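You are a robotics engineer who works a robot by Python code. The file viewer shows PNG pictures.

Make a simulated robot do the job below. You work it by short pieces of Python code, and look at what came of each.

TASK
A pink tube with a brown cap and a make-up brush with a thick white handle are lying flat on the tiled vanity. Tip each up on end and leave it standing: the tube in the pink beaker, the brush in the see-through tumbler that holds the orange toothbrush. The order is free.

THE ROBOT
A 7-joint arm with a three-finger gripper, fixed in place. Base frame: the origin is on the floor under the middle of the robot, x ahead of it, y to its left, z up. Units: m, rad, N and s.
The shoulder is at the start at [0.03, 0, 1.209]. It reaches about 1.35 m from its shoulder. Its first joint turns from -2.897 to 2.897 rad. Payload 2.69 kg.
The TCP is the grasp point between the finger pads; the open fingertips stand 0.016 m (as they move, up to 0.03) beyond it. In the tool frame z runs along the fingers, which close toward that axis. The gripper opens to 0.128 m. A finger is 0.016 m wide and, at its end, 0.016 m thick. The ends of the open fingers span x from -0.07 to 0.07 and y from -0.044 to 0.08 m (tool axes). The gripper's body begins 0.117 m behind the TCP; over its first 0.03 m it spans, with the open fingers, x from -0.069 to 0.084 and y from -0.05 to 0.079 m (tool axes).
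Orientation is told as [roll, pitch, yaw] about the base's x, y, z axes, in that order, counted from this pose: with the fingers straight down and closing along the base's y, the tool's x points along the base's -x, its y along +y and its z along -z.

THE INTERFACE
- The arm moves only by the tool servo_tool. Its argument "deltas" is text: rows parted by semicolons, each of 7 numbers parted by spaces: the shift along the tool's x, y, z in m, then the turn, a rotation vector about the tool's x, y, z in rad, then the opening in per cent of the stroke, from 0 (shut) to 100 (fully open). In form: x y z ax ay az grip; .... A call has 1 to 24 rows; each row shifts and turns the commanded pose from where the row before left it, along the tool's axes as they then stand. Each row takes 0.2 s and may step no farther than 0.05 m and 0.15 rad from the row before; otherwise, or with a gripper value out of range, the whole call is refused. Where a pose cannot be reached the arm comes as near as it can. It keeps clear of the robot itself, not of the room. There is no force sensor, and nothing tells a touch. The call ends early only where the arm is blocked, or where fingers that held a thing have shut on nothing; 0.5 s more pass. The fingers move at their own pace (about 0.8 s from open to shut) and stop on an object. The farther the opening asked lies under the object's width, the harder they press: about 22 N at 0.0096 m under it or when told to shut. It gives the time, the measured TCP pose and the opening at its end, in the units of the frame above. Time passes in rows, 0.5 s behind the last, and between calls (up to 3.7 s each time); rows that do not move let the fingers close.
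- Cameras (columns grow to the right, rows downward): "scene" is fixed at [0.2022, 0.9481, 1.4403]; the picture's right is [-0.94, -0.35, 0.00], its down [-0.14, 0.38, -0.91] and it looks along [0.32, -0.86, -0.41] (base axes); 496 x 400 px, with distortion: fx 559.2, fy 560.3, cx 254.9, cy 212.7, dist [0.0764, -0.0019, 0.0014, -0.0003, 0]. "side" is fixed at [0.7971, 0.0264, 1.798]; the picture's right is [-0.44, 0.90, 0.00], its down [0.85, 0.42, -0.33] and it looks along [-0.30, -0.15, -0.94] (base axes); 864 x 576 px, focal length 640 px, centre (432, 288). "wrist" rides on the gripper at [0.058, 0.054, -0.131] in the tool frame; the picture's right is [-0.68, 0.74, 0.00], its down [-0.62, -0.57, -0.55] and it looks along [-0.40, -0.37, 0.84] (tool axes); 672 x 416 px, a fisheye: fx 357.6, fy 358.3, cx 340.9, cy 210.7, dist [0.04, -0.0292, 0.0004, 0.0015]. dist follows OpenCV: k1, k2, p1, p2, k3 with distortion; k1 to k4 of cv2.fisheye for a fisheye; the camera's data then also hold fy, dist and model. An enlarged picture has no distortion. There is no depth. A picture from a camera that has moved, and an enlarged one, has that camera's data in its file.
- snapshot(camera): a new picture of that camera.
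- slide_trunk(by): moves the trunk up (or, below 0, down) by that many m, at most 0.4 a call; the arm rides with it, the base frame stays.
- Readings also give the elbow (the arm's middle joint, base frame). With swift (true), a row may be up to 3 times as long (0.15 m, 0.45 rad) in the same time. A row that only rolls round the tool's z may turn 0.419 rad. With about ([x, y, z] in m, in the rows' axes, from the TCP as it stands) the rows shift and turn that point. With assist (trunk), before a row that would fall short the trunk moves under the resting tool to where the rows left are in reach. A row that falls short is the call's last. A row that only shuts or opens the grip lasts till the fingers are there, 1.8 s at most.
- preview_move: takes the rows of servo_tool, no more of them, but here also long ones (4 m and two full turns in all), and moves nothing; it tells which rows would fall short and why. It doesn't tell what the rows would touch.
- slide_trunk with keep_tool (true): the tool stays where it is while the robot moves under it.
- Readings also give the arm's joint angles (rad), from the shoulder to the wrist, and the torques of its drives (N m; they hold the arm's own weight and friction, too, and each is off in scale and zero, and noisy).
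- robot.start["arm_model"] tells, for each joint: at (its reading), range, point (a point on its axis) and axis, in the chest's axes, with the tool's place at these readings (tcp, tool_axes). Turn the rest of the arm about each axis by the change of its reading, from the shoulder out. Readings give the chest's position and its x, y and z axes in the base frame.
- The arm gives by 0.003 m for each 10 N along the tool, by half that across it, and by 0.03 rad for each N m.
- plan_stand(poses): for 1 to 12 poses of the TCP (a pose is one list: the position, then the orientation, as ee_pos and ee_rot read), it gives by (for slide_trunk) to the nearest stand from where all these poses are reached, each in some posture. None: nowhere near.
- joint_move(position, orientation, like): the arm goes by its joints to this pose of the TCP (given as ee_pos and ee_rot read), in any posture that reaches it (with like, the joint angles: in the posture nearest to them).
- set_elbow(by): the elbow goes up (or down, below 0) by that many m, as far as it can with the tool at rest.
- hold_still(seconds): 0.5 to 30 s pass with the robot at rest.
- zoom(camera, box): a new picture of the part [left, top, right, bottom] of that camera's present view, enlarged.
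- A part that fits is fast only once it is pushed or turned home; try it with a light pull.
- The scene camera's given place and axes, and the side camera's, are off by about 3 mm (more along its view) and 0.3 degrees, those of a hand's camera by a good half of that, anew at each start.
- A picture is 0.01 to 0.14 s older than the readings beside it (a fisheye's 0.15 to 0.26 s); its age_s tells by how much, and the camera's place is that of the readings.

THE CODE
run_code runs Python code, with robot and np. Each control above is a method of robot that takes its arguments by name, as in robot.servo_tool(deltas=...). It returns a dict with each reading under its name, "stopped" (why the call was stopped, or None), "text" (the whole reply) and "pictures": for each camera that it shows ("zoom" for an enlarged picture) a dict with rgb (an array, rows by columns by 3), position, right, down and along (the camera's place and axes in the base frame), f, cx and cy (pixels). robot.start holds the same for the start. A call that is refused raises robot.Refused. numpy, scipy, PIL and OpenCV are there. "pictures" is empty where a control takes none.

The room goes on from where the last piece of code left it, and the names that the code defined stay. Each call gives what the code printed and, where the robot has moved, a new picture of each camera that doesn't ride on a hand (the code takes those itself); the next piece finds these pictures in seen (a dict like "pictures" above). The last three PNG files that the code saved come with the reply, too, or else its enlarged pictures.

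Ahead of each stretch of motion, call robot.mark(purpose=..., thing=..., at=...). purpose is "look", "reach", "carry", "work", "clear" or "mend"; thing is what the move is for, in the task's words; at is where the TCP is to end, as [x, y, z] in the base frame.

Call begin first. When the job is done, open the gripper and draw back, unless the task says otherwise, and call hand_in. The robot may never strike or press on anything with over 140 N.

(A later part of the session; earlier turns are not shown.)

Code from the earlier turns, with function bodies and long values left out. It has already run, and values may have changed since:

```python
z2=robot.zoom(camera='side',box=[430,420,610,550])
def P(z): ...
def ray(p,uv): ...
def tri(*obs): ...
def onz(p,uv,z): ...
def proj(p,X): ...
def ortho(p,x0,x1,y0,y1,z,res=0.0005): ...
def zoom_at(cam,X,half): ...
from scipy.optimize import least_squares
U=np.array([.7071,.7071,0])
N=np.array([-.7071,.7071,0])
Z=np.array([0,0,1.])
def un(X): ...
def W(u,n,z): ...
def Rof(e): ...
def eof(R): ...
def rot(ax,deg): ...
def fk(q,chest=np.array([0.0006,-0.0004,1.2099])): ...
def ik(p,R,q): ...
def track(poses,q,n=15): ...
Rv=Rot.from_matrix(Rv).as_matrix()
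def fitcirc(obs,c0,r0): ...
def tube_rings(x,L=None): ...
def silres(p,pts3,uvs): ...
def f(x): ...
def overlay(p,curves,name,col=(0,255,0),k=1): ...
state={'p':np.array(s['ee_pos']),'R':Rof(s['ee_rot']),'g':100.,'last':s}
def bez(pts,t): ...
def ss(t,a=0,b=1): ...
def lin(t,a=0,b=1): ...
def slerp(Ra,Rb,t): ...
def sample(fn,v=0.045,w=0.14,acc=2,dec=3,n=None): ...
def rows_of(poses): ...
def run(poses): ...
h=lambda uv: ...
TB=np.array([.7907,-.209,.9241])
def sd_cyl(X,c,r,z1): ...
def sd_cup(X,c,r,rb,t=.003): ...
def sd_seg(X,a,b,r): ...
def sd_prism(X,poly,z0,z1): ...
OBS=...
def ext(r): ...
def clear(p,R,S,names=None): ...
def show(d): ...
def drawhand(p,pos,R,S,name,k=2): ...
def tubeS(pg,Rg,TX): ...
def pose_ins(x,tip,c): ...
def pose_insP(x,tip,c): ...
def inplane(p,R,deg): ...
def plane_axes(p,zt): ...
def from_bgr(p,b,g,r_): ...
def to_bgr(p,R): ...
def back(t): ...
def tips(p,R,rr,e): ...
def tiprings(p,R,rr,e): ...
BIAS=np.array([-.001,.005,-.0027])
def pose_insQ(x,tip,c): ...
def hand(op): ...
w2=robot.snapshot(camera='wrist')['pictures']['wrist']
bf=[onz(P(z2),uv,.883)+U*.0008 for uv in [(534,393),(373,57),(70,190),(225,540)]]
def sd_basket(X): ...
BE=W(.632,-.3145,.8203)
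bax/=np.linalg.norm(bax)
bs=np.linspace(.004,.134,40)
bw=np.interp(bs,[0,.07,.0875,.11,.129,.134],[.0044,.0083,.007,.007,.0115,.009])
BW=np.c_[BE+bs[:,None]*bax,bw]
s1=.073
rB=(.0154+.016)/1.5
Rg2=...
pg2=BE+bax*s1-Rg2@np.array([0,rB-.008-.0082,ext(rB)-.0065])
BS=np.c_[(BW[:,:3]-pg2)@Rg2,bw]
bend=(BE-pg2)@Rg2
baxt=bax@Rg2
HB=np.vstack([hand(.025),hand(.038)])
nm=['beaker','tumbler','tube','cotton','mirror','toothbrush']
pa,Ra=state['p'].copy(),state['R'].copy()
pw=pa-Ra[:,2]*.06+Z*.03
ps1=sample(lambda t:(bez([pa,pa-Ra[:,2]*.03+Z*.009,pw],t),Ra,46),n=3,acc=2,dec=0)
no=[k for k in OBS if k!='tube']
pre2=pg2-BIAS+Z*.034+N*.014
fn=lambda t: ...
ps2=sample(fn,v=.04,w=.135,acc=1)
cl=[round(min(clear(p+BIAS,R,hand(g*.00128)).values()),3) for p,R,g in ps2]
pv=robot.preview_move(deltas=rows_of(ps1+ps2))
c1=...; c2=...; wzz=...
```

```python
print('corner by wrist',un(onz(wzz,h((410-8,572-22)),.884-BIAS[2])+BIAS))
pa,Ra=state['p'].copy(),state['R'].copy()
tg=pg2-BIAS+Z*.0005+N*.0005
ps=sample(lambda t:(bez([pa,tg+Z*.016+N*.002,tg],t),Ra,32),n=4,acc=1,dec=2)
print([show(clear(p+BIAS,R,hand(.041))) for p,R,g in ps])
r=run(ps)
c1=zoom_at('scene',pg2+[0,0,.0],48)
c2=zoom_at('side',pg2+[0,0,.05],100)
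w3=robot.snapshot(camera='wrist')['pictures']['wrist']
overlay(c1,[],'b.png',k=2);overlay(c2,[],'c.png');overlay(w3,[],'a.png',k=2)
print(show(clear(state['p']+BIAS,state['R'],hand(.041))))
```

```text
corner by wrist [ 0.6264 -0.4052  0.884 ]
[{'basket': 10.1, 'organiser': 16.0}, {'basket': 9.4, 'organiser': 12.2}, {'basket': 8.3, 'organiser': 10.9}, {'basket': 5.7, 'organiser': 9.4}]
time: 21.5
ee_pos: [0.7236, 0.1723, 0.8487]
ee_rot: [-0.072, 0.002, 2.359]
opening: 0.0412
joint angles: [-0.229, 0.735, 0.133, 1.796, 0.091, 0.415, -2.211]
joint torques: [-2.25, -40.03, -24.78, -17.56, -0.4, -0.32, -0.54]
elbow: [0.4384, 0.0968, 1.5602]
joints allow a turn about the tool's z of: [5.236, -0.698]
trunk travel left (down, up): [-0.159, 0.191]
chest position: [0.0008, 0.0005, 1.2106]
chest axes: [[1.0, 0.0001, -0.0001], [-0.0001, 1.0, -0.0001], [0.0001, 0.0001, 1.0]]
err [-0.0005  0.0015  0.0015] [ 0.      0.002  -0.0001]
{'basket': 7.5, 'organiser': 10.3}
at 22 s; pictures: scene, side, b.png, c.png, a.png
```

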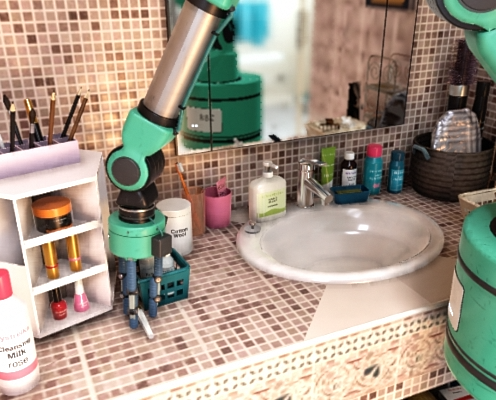

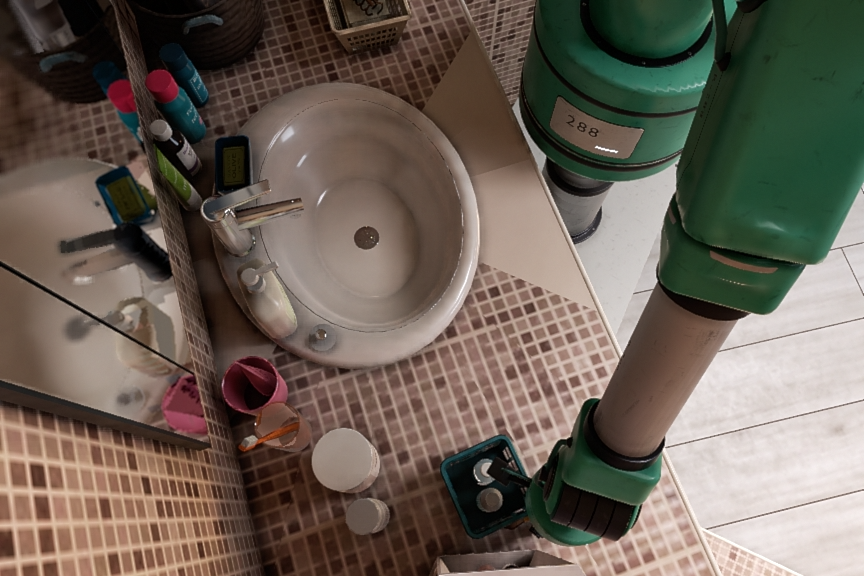

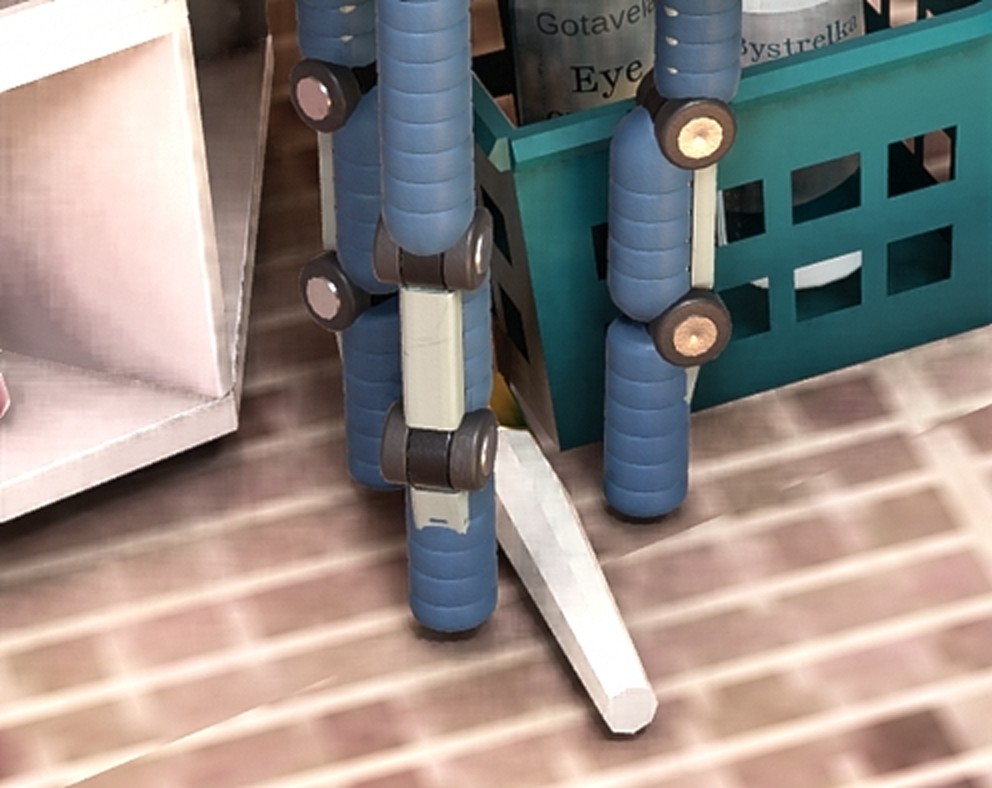

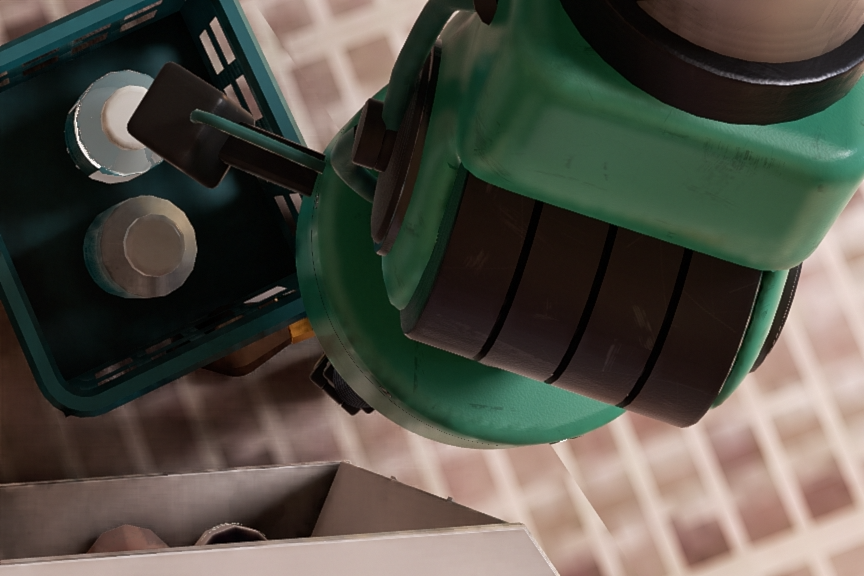

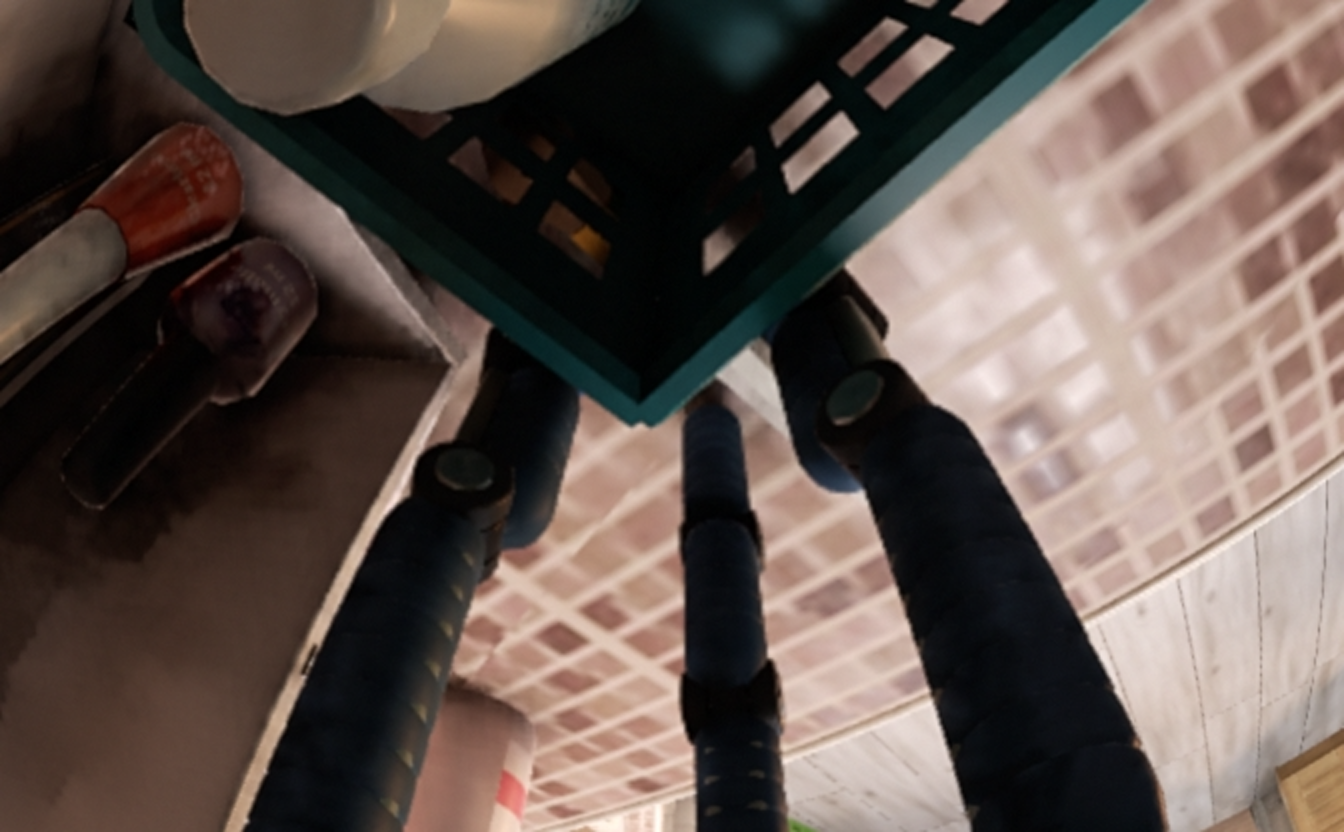

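```python
pa,Ra=state['p'].copy(),state['R'].copy()
q=pa-N*.0035-Z*.001
print(show(clear(q+BIAS,Ra,hand(.025))))
r=run([(q,Ra,27),(q,Ra,20),(q,Ra,13)])
c1=zoom_at('scene',pg2+[0,0,.0],48)
w3=robot.snapshot(camera='wrist')['pictures']['wrist']
overlay(c1,[],'b.png',k=2);overlay(w3,[],'a.png',k=1)
```

```text
{'basket': 4.1, 'organiser': 8.3}
time: 22.4
ee_pos: [0.7271, 0.1699, 0.8469]
ee_rot: [-0.072, 0.002, 2.359]
opening: 0.0269
joint angles: [-0.225, 0.74, 0.133, 1.791, 0.091, 0.419, -2.215]
joint torques: [-1.27, -40.47, -25.16, -16.94, -0.45, -0.21, -0.51]
elbow: [0.4451, 0.0946, 1.5552]
joints allow a turn about the tool's z of: [5.236, -0.698]
trunk travel left (down, up): [-0.159, 0.191]
chest position: [0.0007, 0.0005, 1.2106]
chest axes: [[1.0, 0.0001, -0.0001], [-0.0001, 1.0, -0.0001], [0.0001, 0.0001, 1.0]]
err [ 0.001   0.0001 -0.0008] [0. 0. 0.]
at 22 s; pictures: scene, side, b.png, a.png
```

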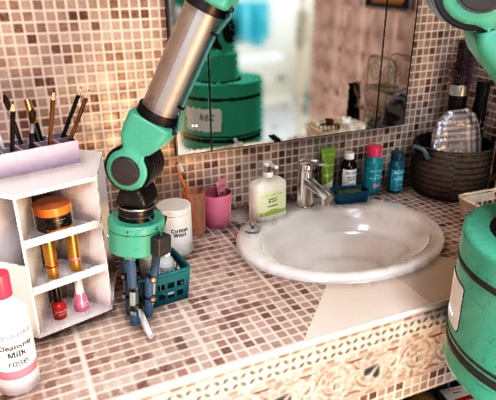

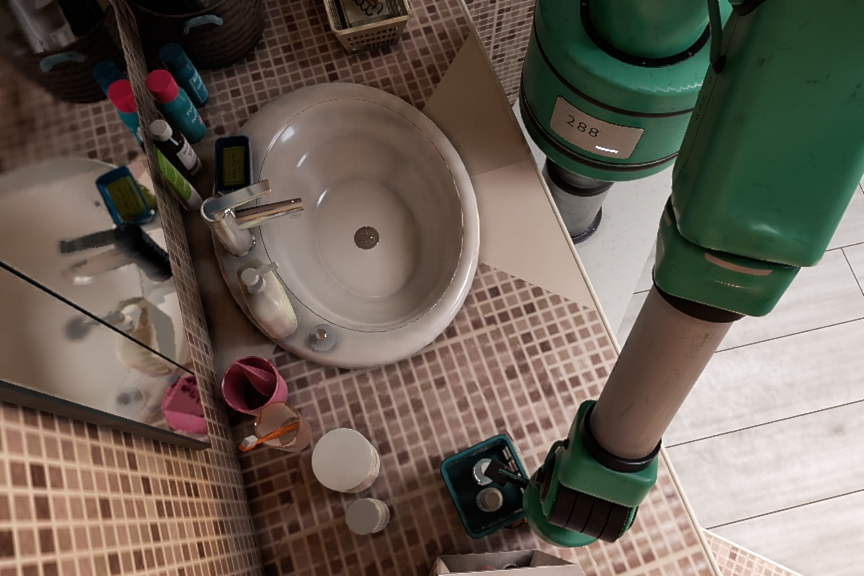

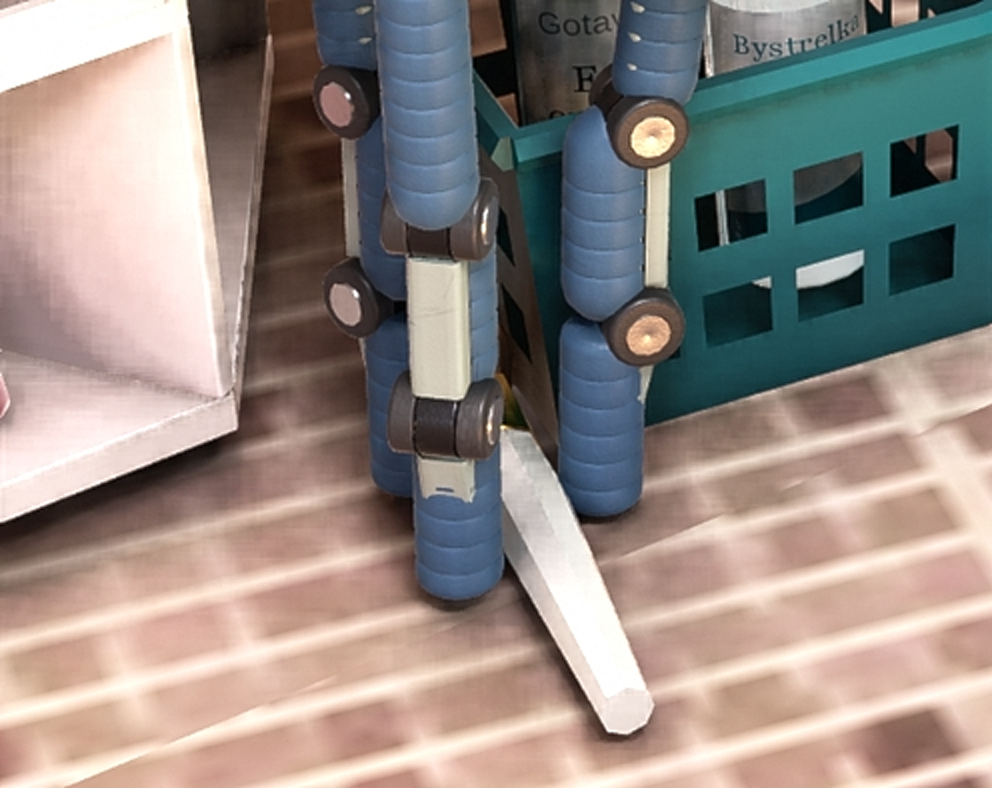

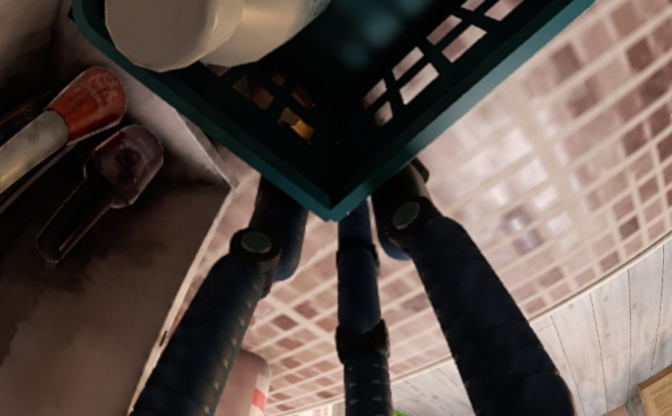

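```python
pa,Ra=state['p'].copy(),state['R'].copy();pgrip2,Rgrip2=pa.copy(),Ra.copy()
BS=np.c_[(BW[:,:3]-pa-BIAS)@Ra,bw];bend=(BE-pa-BIAS)@Ra;baxt=bax@Ra;print(bend,baxt)
pB,RB=pose_ins([9,17,-36,10,7,2],bend,TB)
robot.mark(purpose='carry',thing='make-up brush with a thick white handle, to the see-through tumbler',at=[float(x) for x in pB-BIAS])
po=pa+N*.07+U*.003+Z*.035
ps=sample(lambda t:(bez([pa,pa+N*.015+U*.005+Z*.008,po-N*.015-Z*.018,po],t),Ra,13),n=5,acc=2,dec=0)
print([show(clear(p+BIAS,R,np.vstack([hand(.027),BS]))) for p,R,g in ps])
r=run(ps)
c1=zoom_at('scene',po+[0,0,-.015],55)
c2=zoom_at('side',po+[0,0,.02],100)
wzz=P(robot.zoom(camera='wrist',box=[170,0,490,290]))
def brushrings(p,R,bend,baxt):
    th=np.linspace(0,2*np.pi,24,endpoint=False)[:,None]
    return [p+R@(bend+baxt*s_)+w_*(np.cos(th)*R[:,1]+np.sin(th)*R[:,2]) for s_,w_ in zip([0,.07,.0875,.11,.129,.142],[.0044,.0083,.007,.007,.0115,.005])]
mdl=brushrings(state['p']+BIAS,state['R'],bend,baxt)
overlay(c1,mdl,'b.png',k=2);overlay(c2,mdl,'c.png');overlay(wzz,[c-BIAS for c in mdl],'a.png',k=2)
```

```text
[-0.0753  0.0066  0.0233] [ 0.9999 -0.0051 -0.0148]
[{'basket': -0.9, 'organiser': 9.7}, {'basket': 1.0, 'organiser': 17.2}, {'basket': 2.4}, {'basket': 7.2}, {'basket': 19.5}]
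time: 23.9
ee_pos: [0.6799, 0.2226, 0.8838]
ee_rot: [-0.072, 0.002, 2.359]
opening: 0.0255
joint angles: [-0.318, 0.648, 0.143, 1.871, 0.075, 0.417, -2.107]
joint torques: [-2.13, -38.02, -24.17, -17.38, -0.46, -0.29, -0.43]
elbow: [0.404, 0.1244, 1.5962]
joints allow a turn about the tool's z of: [5.061, -0.873]
trunk travel left (down, up): [-0.159, 0.191]
chest position: [0.0009, 0.0004, 1.2106]
chest axes: [[1.0, 0.0001, -0.0003], [-0.0001, 1.0, 0.0], [0.0003, 0.0, 1.0]]
err [0.0002 0.0011 0.0019] [0. 0. 0.]
at 24 s; pictures: scene, side, b.png, c.png, a.png
```

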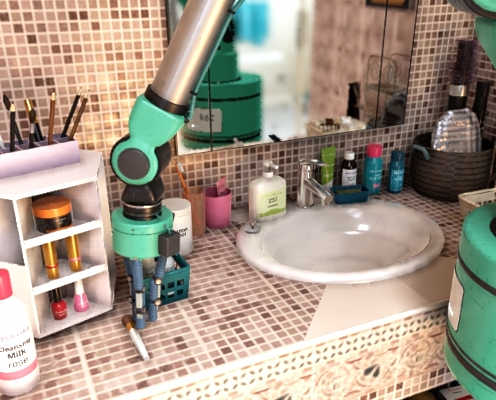

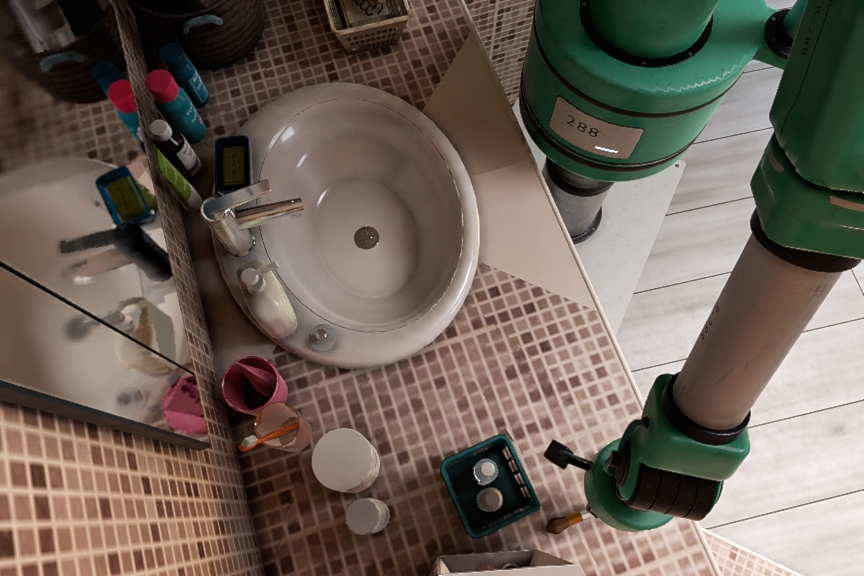

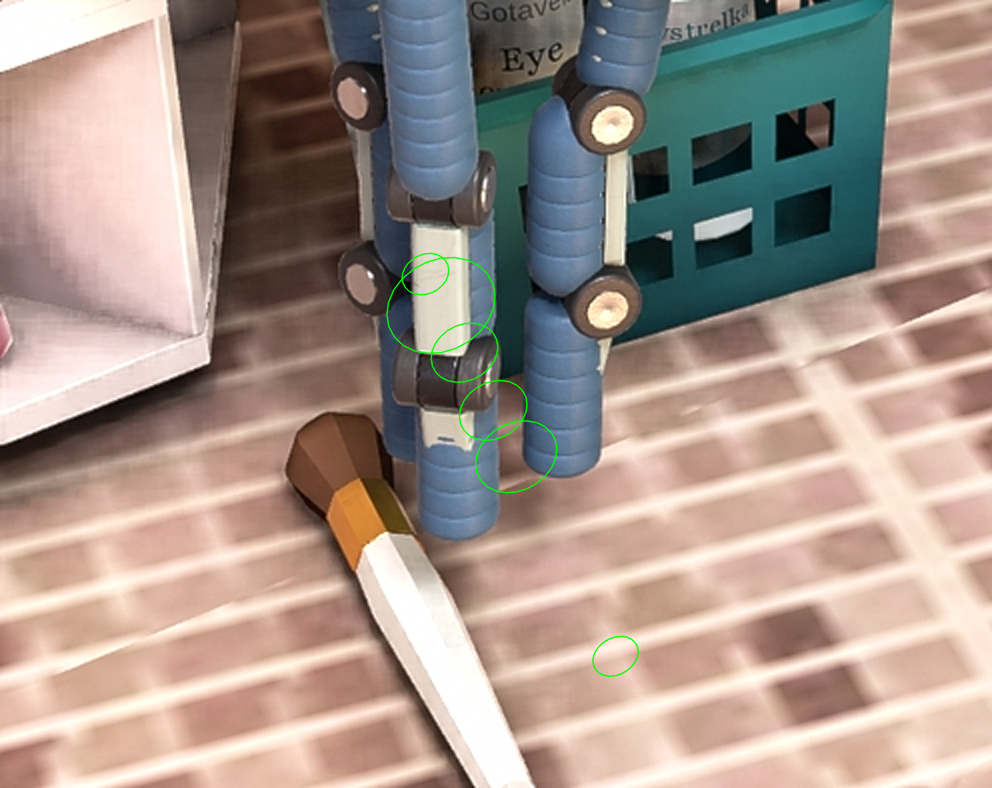

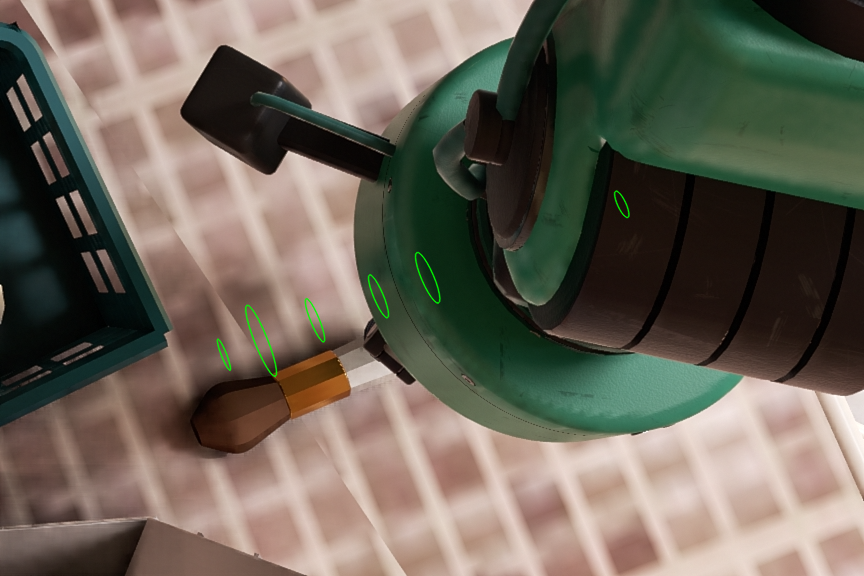

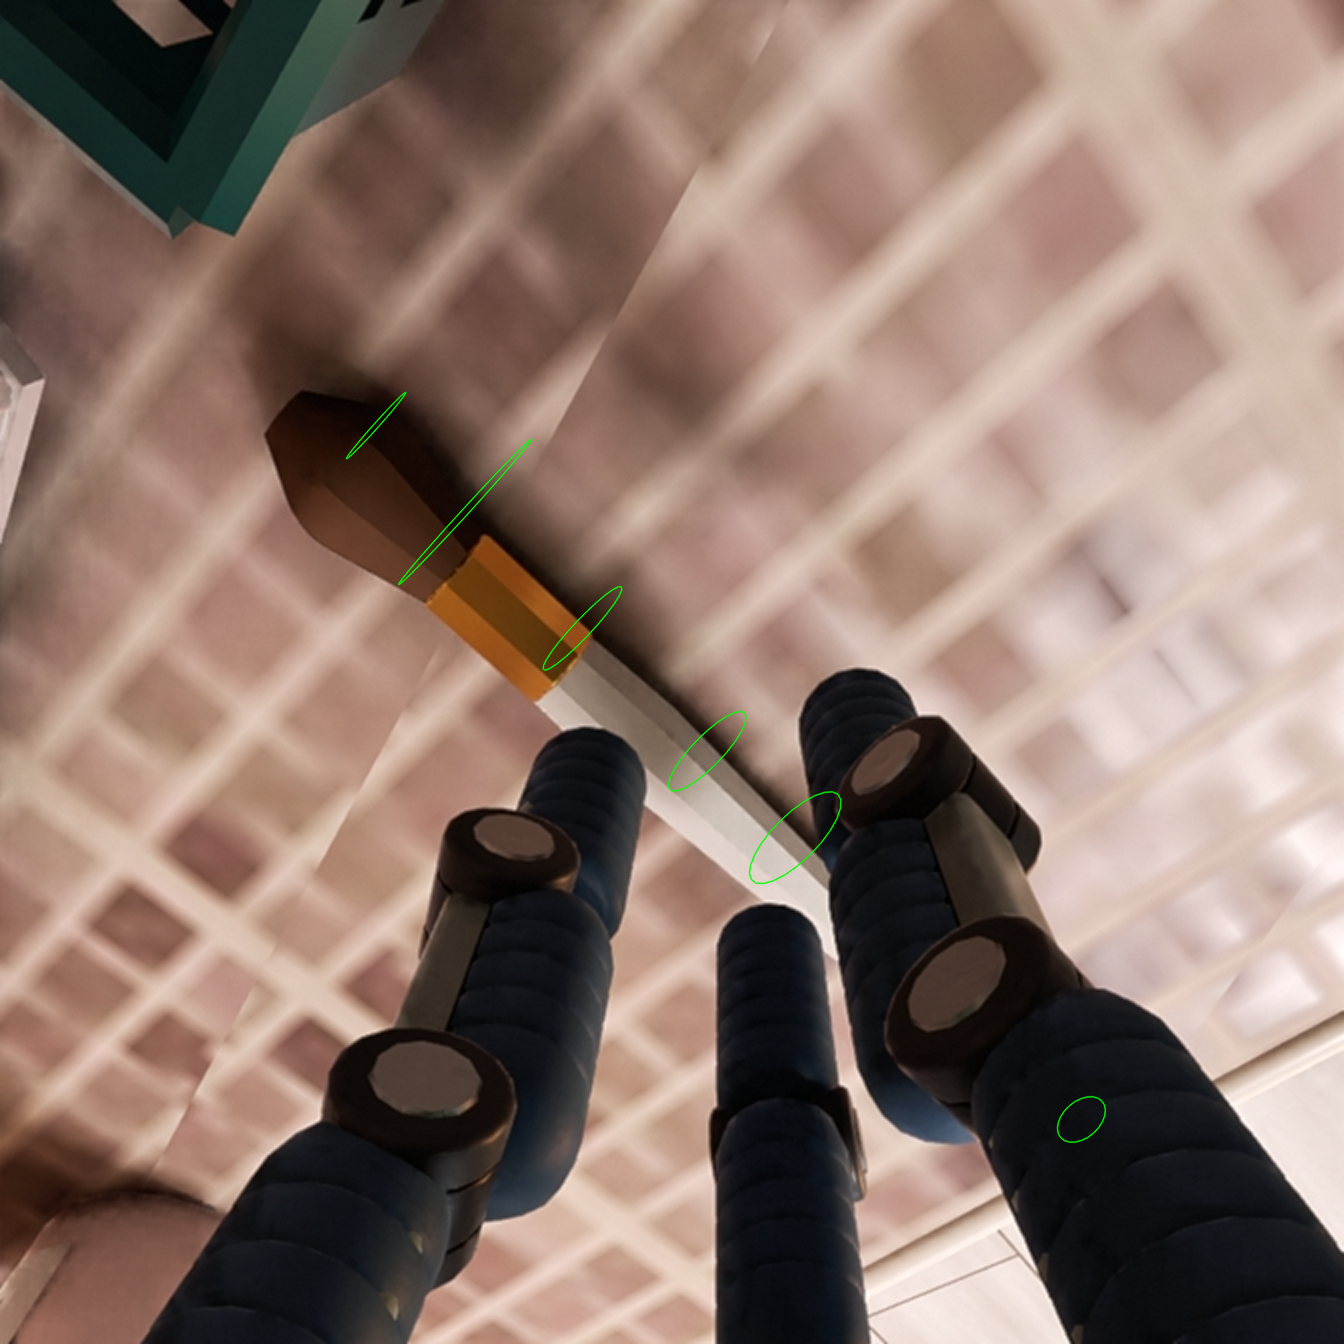

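```python
sn=robot.snapshot(camera='wrist');print(sn['text'],{k:v for k,v in sn.items() if k not in('pictures','text')})
c1=zoom_at('scene',[.675,.22,.835],45)
wzz=P(robot.zoom(camera='wrist',box=[220,50,470,280]))
p_,R_=state['p'],state['R']
overlay(c1,[c+BIAS for c in tiprings(p_,R_,.0255/2+.008,ext(.0208))],'b.png',k=2)
overlay(wzz,tiprings(p_,R_,.0255/2+.008,ext(.0208)),'a.png',k=2)
c3=zoom_at('side',[.72,.19,.82],72);overlay(c3,[],'c.png')
```

```text
taken {'stopped': None, 'taken': ''}
at 24 s; pictures: b.png, a.png, c.png
```

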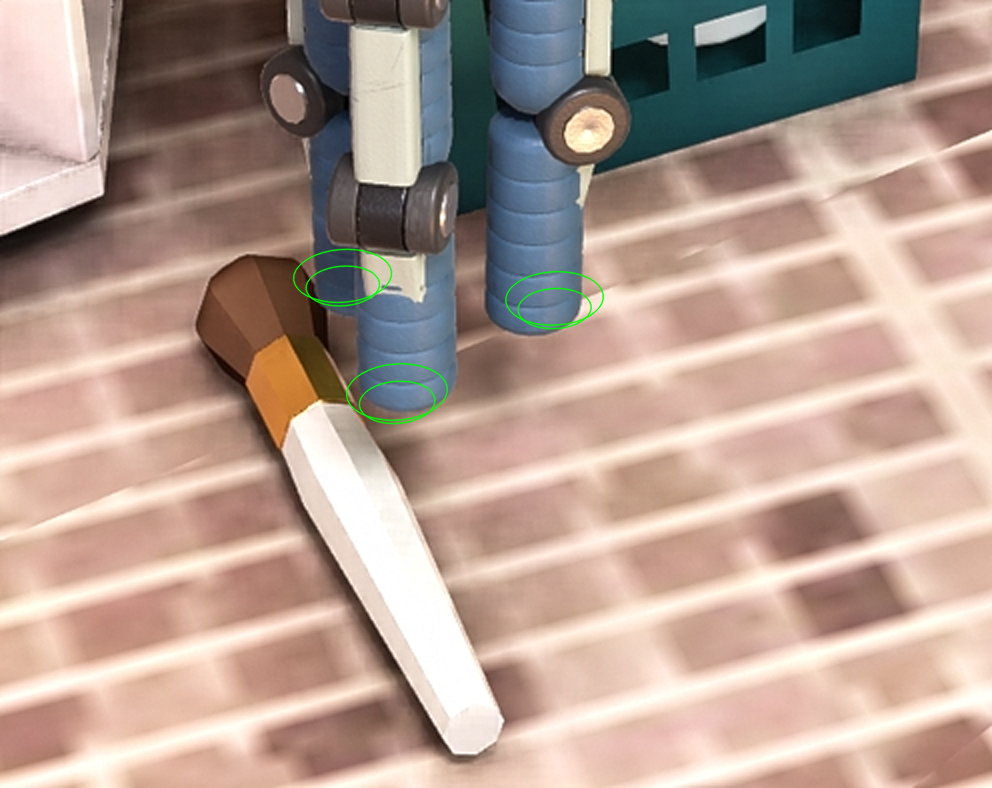

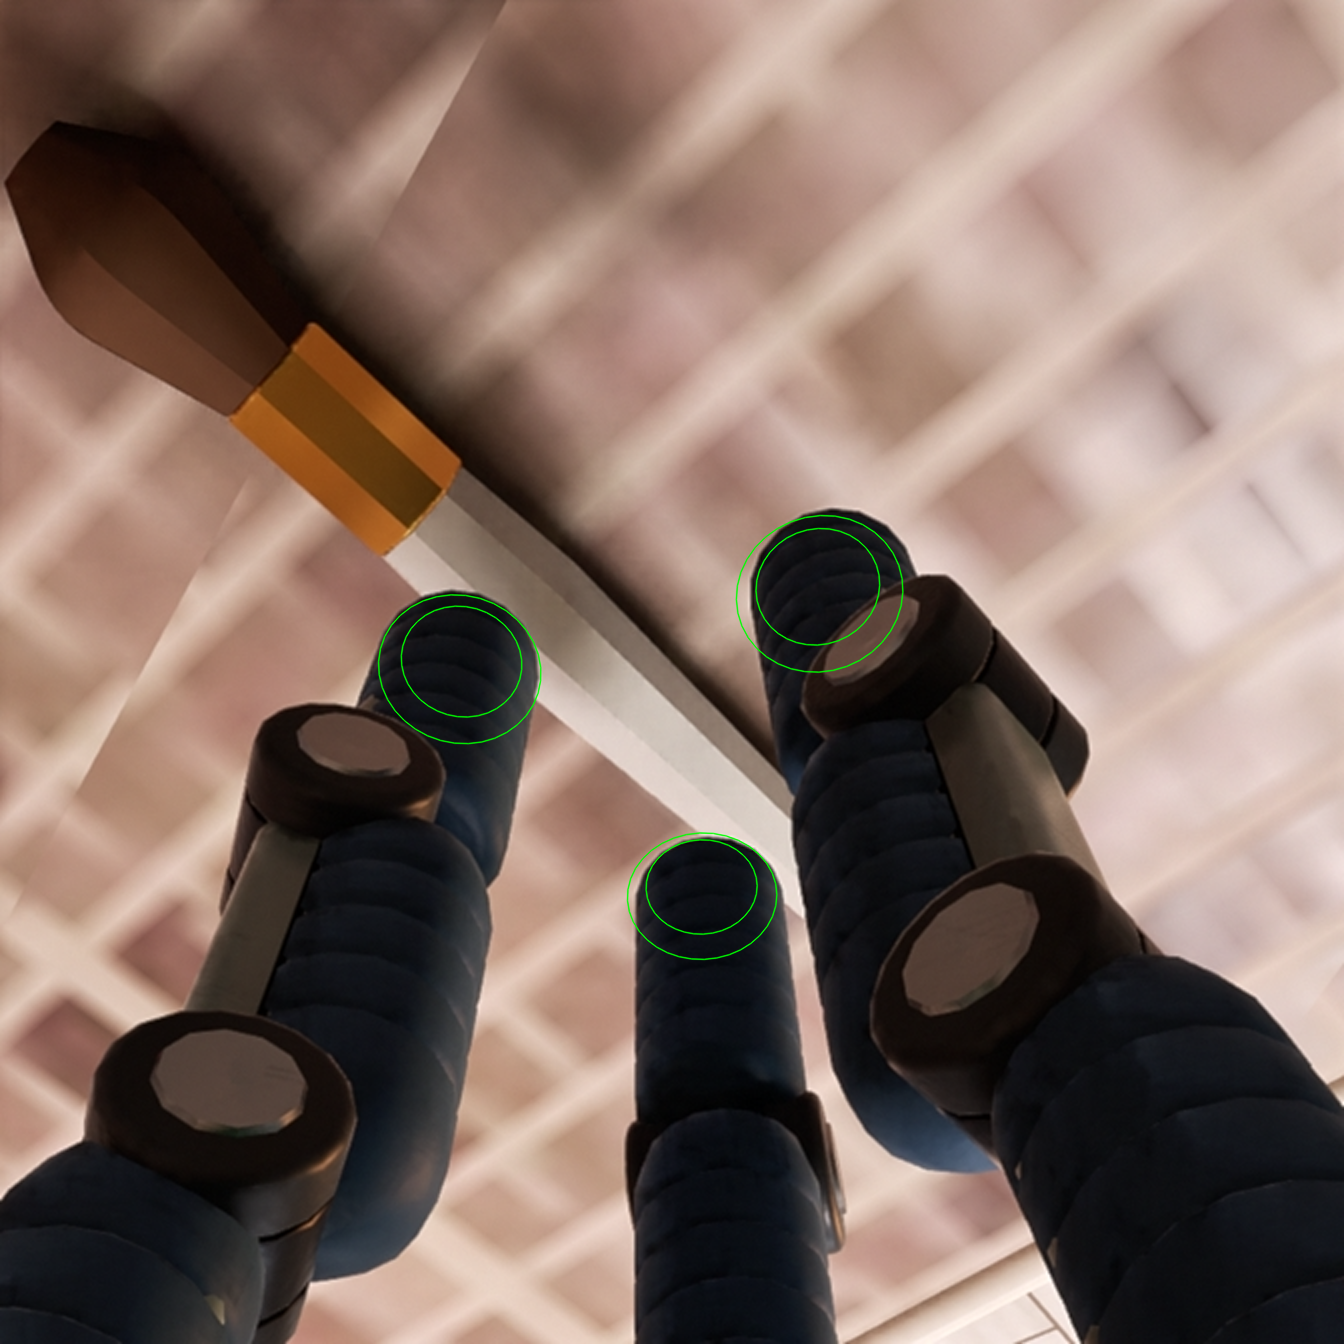

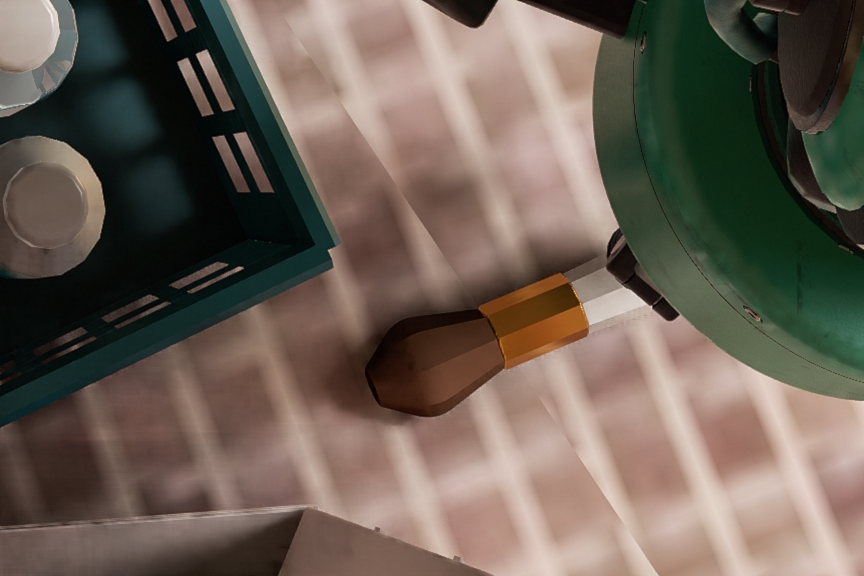

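```python
wb=dict(wzz);wb['position']=np.array(wzz['position'])+BIAS
hw=lambda uv:h((uv[0]-8,uv[1]-22))
J=tri((c3,(577,303)),(wb,hw((423,510))),(c1,h((322,437))));F=tri((c3,(491,336)),(wb,hw((272,370))),(c1,h((287,370))));T=tri((c3,(372,387)),(wb,hw((33,153))))
E=onz(c1,h((475,731)),.8203)
for nme,x in (('junction',J),('ferrule end',F),('tip',T)):print(nme,un(x[0]),x[1])
print('end',un(E))
BE=E.copy();bax=F[0]-E;bax/=np.linalg.norm(bax);print(un(bax),np.linalg.norm(F[0]-E),np.linalg.norm(J[0]-E))
BW=np.c_[BE+bs[:,None]*bax,bw]
gx=np.r_[bax[:2],0];gx/=np.linalg.norm(gx);Rg3=np.stack([gx,np.cross(-Z,gx),-Z],1)
pg3=J[0]+gx*.000-Rg3[:,1]*.0053;pg3[2]=.812+.0288
print(pg3-BIAS,show(clear(pg3,Rg3,hand(.04))),state['p'],tips(state['p']+BIAS,state['R'],.028,.03)[:,2])
```

```text
junction [ 0.6577 -0.3451  0.8189] [0.0018, 0.0018, 0.0003]
ferrule end [ 0.6583 -0.3672  0.8188] [0.0017, 0.0016, 0.0005]
tip [ 0.658  -0.3985  0.8248] [0.0007, 0.0007]
end [ 0.6549 -0.256   0.8203]
[ 0.0307 -0.9994 -0.0135] 0.1113004763118682 0.08911963998159853
[0.7137 0.2199 0.8435] {'organiser': 14.5} [0.6799 0.2226 0.8838] [0.8492 0.8522 0.8521]
at 24 s; pictures: none, as the robot has not moved
```

```python
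sS=dict(c1);sS['position']=np.array(c1['position'])-U*.0005
sD=dict(c3);sD['position']=np.array(c3['position'])+U*.001
pts=[(sD,uv) for uv in [(480,306),(504,369),(563,273),(589,335),(403,318),(432,416)]]+[(wb,hw(uv)) for uv in [(312,323),(231,417),(461,463),(386,554),(72,328),(575,560),(790,780),(540,703),(690,832)]]+[(sS,h(uv)) for uv in [(198,330),(246,385),(280,450),(299,500),(445,738),(345,398),(388,456),(430,550),(503,722),(370,620)]]
def f(x):
    e=W(x[0],-.256,x[1]);j=W(x[2],-.345,x[3]);a=(j-e)/np.linalg.norm(j-e);out=[]
    for p,uv in pts:
        o,d=ray(p,uv);n_=np.cross(a,d);n_/=np.linalg.norm(n_)
        s_=np.linalg.lstsq(np.stack([a,-d],1),o-e,rcond=None)[0][0]
        out.append(abs((o-e)@n_)-np.interp(s_,[0,.066,.088,.111,.13],x[4:9]))
    return np.array(out)*1000
r_=least_squares(f,[.655,.82,.658,.82,.0044,.0083,.0075,.0078,.0125],x_scale=.001,loss='soft_l1');print(r_.x,r_.fun.round(1))
```

```text
[0.6543 0.8198 0.6577 0.8193 0.0044 0.0081 0.007  0.0068 0.011 ] [ 0.2  1.  -0.3  1.2  0.7  0.2 -0.5 -0.5 -0.1 -0.5  0.   0.1  0.  -0.7
  0.2 -0.9  0.1 -0.   0.3 -0.1 -0.5  0.5 -0.   0.1 -0.1]
at 24 s; pictures: none, as the robot has not moved
```

```python
BE=W(.6543,-.256,.8196);bax=W(.6577,-.345,.8196)-BE;bax/=np.linalg.norm(bax);BW=np.c_[BE+bs[:,None]*bax,bw]
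Rg3=np.stack([bax,np.cross(-Z,bax),-Z],1)
pg3=BE+bax*.089-Rg3[:,1]*.0053;pg3[2]=.8115+.0288
pa,Ra=state['p'].copy(),state['R'].copy()
tg=pg3-BIAS;tg[2]=.8452
robot.mark(purpose='mend',thing='make-up brush with a thick white handle, which slipped',at=[float(x) for x in pg3-BIAS])
up=lambda z:np.r_[tg[:2],z]
ps=[(pa+(up(.878)-pa)*.3,slerp(Ra,Rg3,.3),31),(pa+(up(.876)-pa)*.7,slerp(Ra,Rg3,.7),31),(up(.871),Rg3,31),(up(.861),Rg3,31),(up(.851),Rg3,31),(tg,Rg3,31)]
print([show(clear(p+BIAS,R,hand(.04))) for p,R,g in ps])
r=run(ps)
c1=zoom_at('scene',pg3+[0,0,-.01],42)
wzz=P(robot.zoom(camera='wrist',box=[220,50,470,280]))
overlay(c1,[],'b.png',k=2);overlay(wzz,[],'a.png',k=2)
```

```text
[{}, {}, {'organiser': 25.8}, {'organiser': 20.9}, {'organiser': 16.9}, {'organiser': 15.1}]
time: 25.4
ee_pos: [0.715, 0.2186, 0.8445]
ee_rot: [-0.001, -0.006, 2.387]
opening: 0.04
joint angles: [-0.307, 0.761, 0.134, 1.74, 0.01, 0.508, -2.089]
joint torques: [-1.54, -41.35, -26.19, -18.03, -0.31, 0.0, -0.45]
elbow: [0.442, 0.1313, 1.5482]
joints allow a turn about the tool's z of: [5.061, -0.873]
trunk travel left (down, up): [-0.159, 0.191]
chest position: [0.0009, 0.0005, 1.2106]
chest axes: [[1.0, 0.0001, -0.0002], [-0.0001, 1.0, -0.0001], [0.0002, 0.0001, 1.0]]
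err [ 0.0014 -0.0014 -0.0007] [ 0.001  -0.006   0.0074]
at 25 s; pictures: scene, side, b.png, a.png
```

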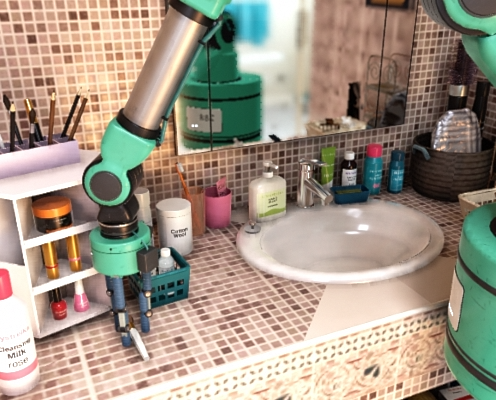

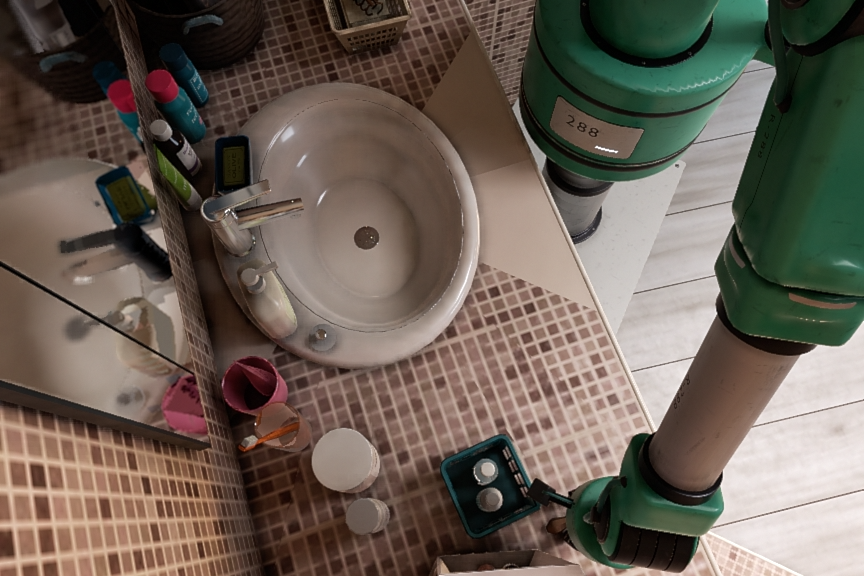

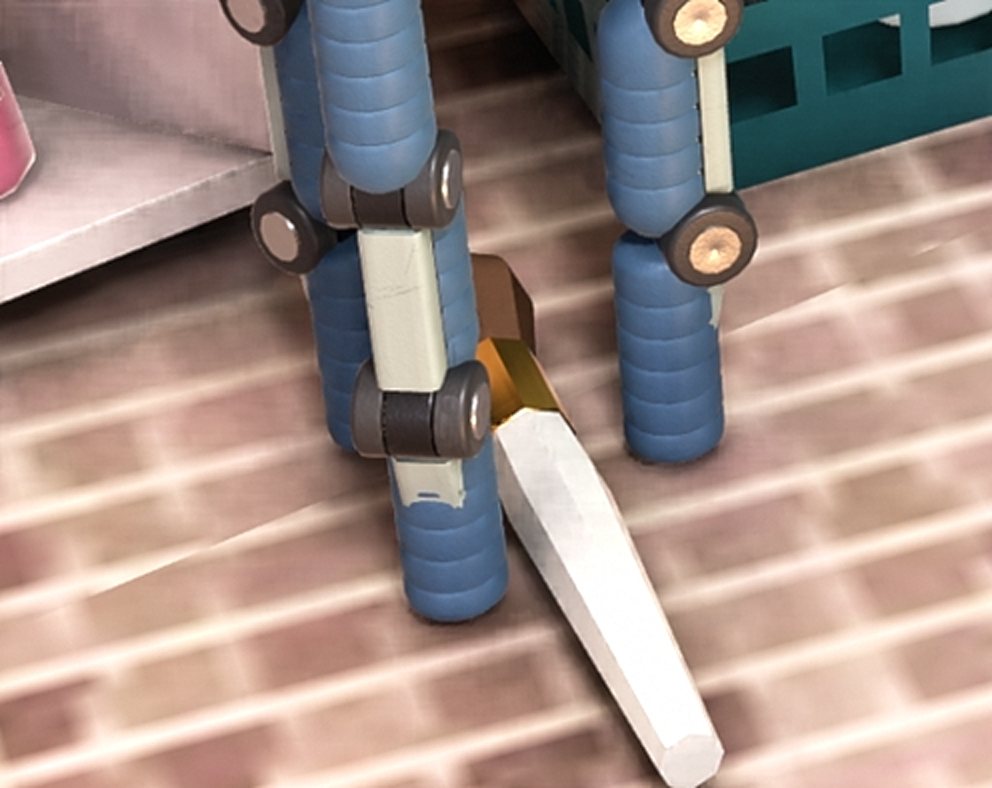

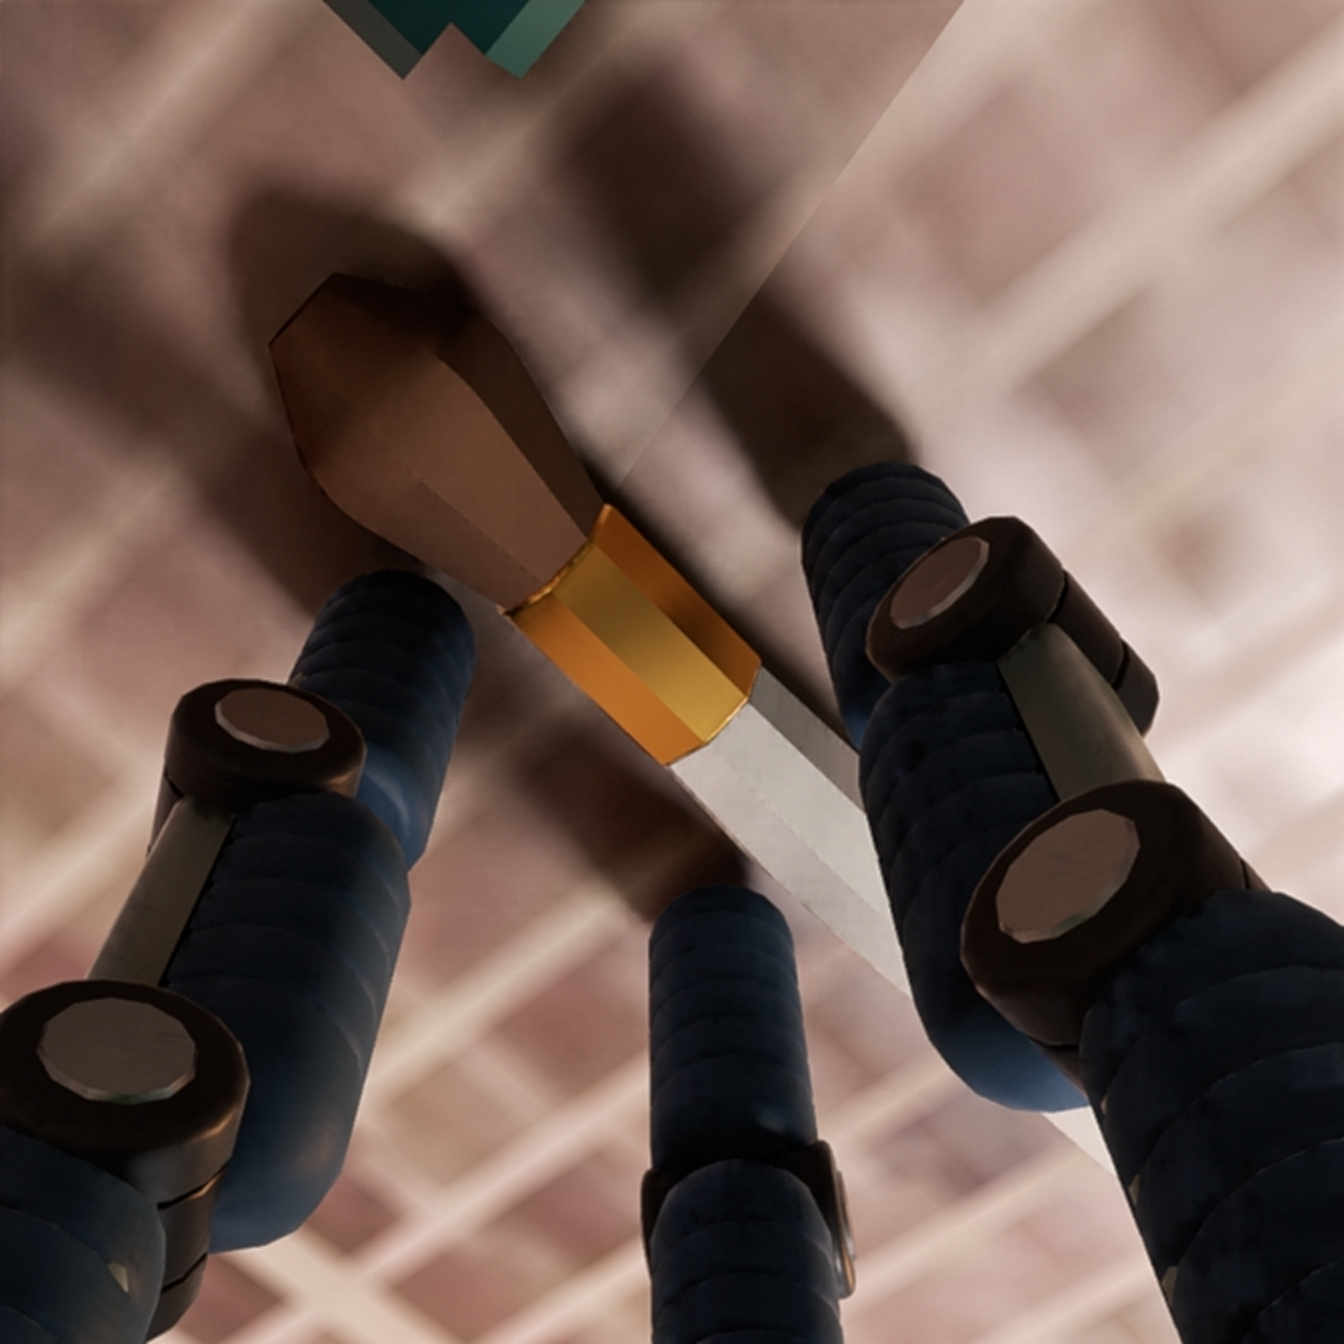

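```python
pa,Ra=state['p'].copy(),state['R'].copy()
q=pa-bax*.002
r=run([(q-Z*.001,Ra,25),(q-Z*.002,Ra,21),(q-Z*.003,Ra,17.5)])
c1=zoom_at('scene',pg3+[0,0,-.01],42)
wzz=P(robot.zoom(camera='wrist',box=[220,50,470,280]))
overlay(c1,[],'b.png',k=2);overlay(wzz,[],'a.png',k=2)
```

```text
time: 26.3
ee_pos: [0.7137, 0.2196, 0.8439]
ee_rot: [-0.001, -0.005, 2.387]
opening: 0.0267
joint angles: [-0.311, 0.761, 0.136, 1.742, 0.005, 0.504, -2.08]
joint torques: [-3.05, -37.32, -23.7, -16.05, 0.03, -0.26, -0.6]
elbow: [0.4458, 0.1331, 1.5506]
joints allow a turn about the tool's z of: [5.061, -0.873]
trunk travel left (down, up): [-0.159, 0.191]
chest position: [0.0005, 0.0002, 1.2107]
chest axes: [[1.0, 0.0001, 0.0001], [-0.0001, 1.0, 0.0002], [-0.0001, -0.0002, 1.0]]
err [ 0.0002 -0.0004  0.0024] [ 0.     0.001 -0.   ]
at 26 s; pictures: scene, side, b.png, a.png
```

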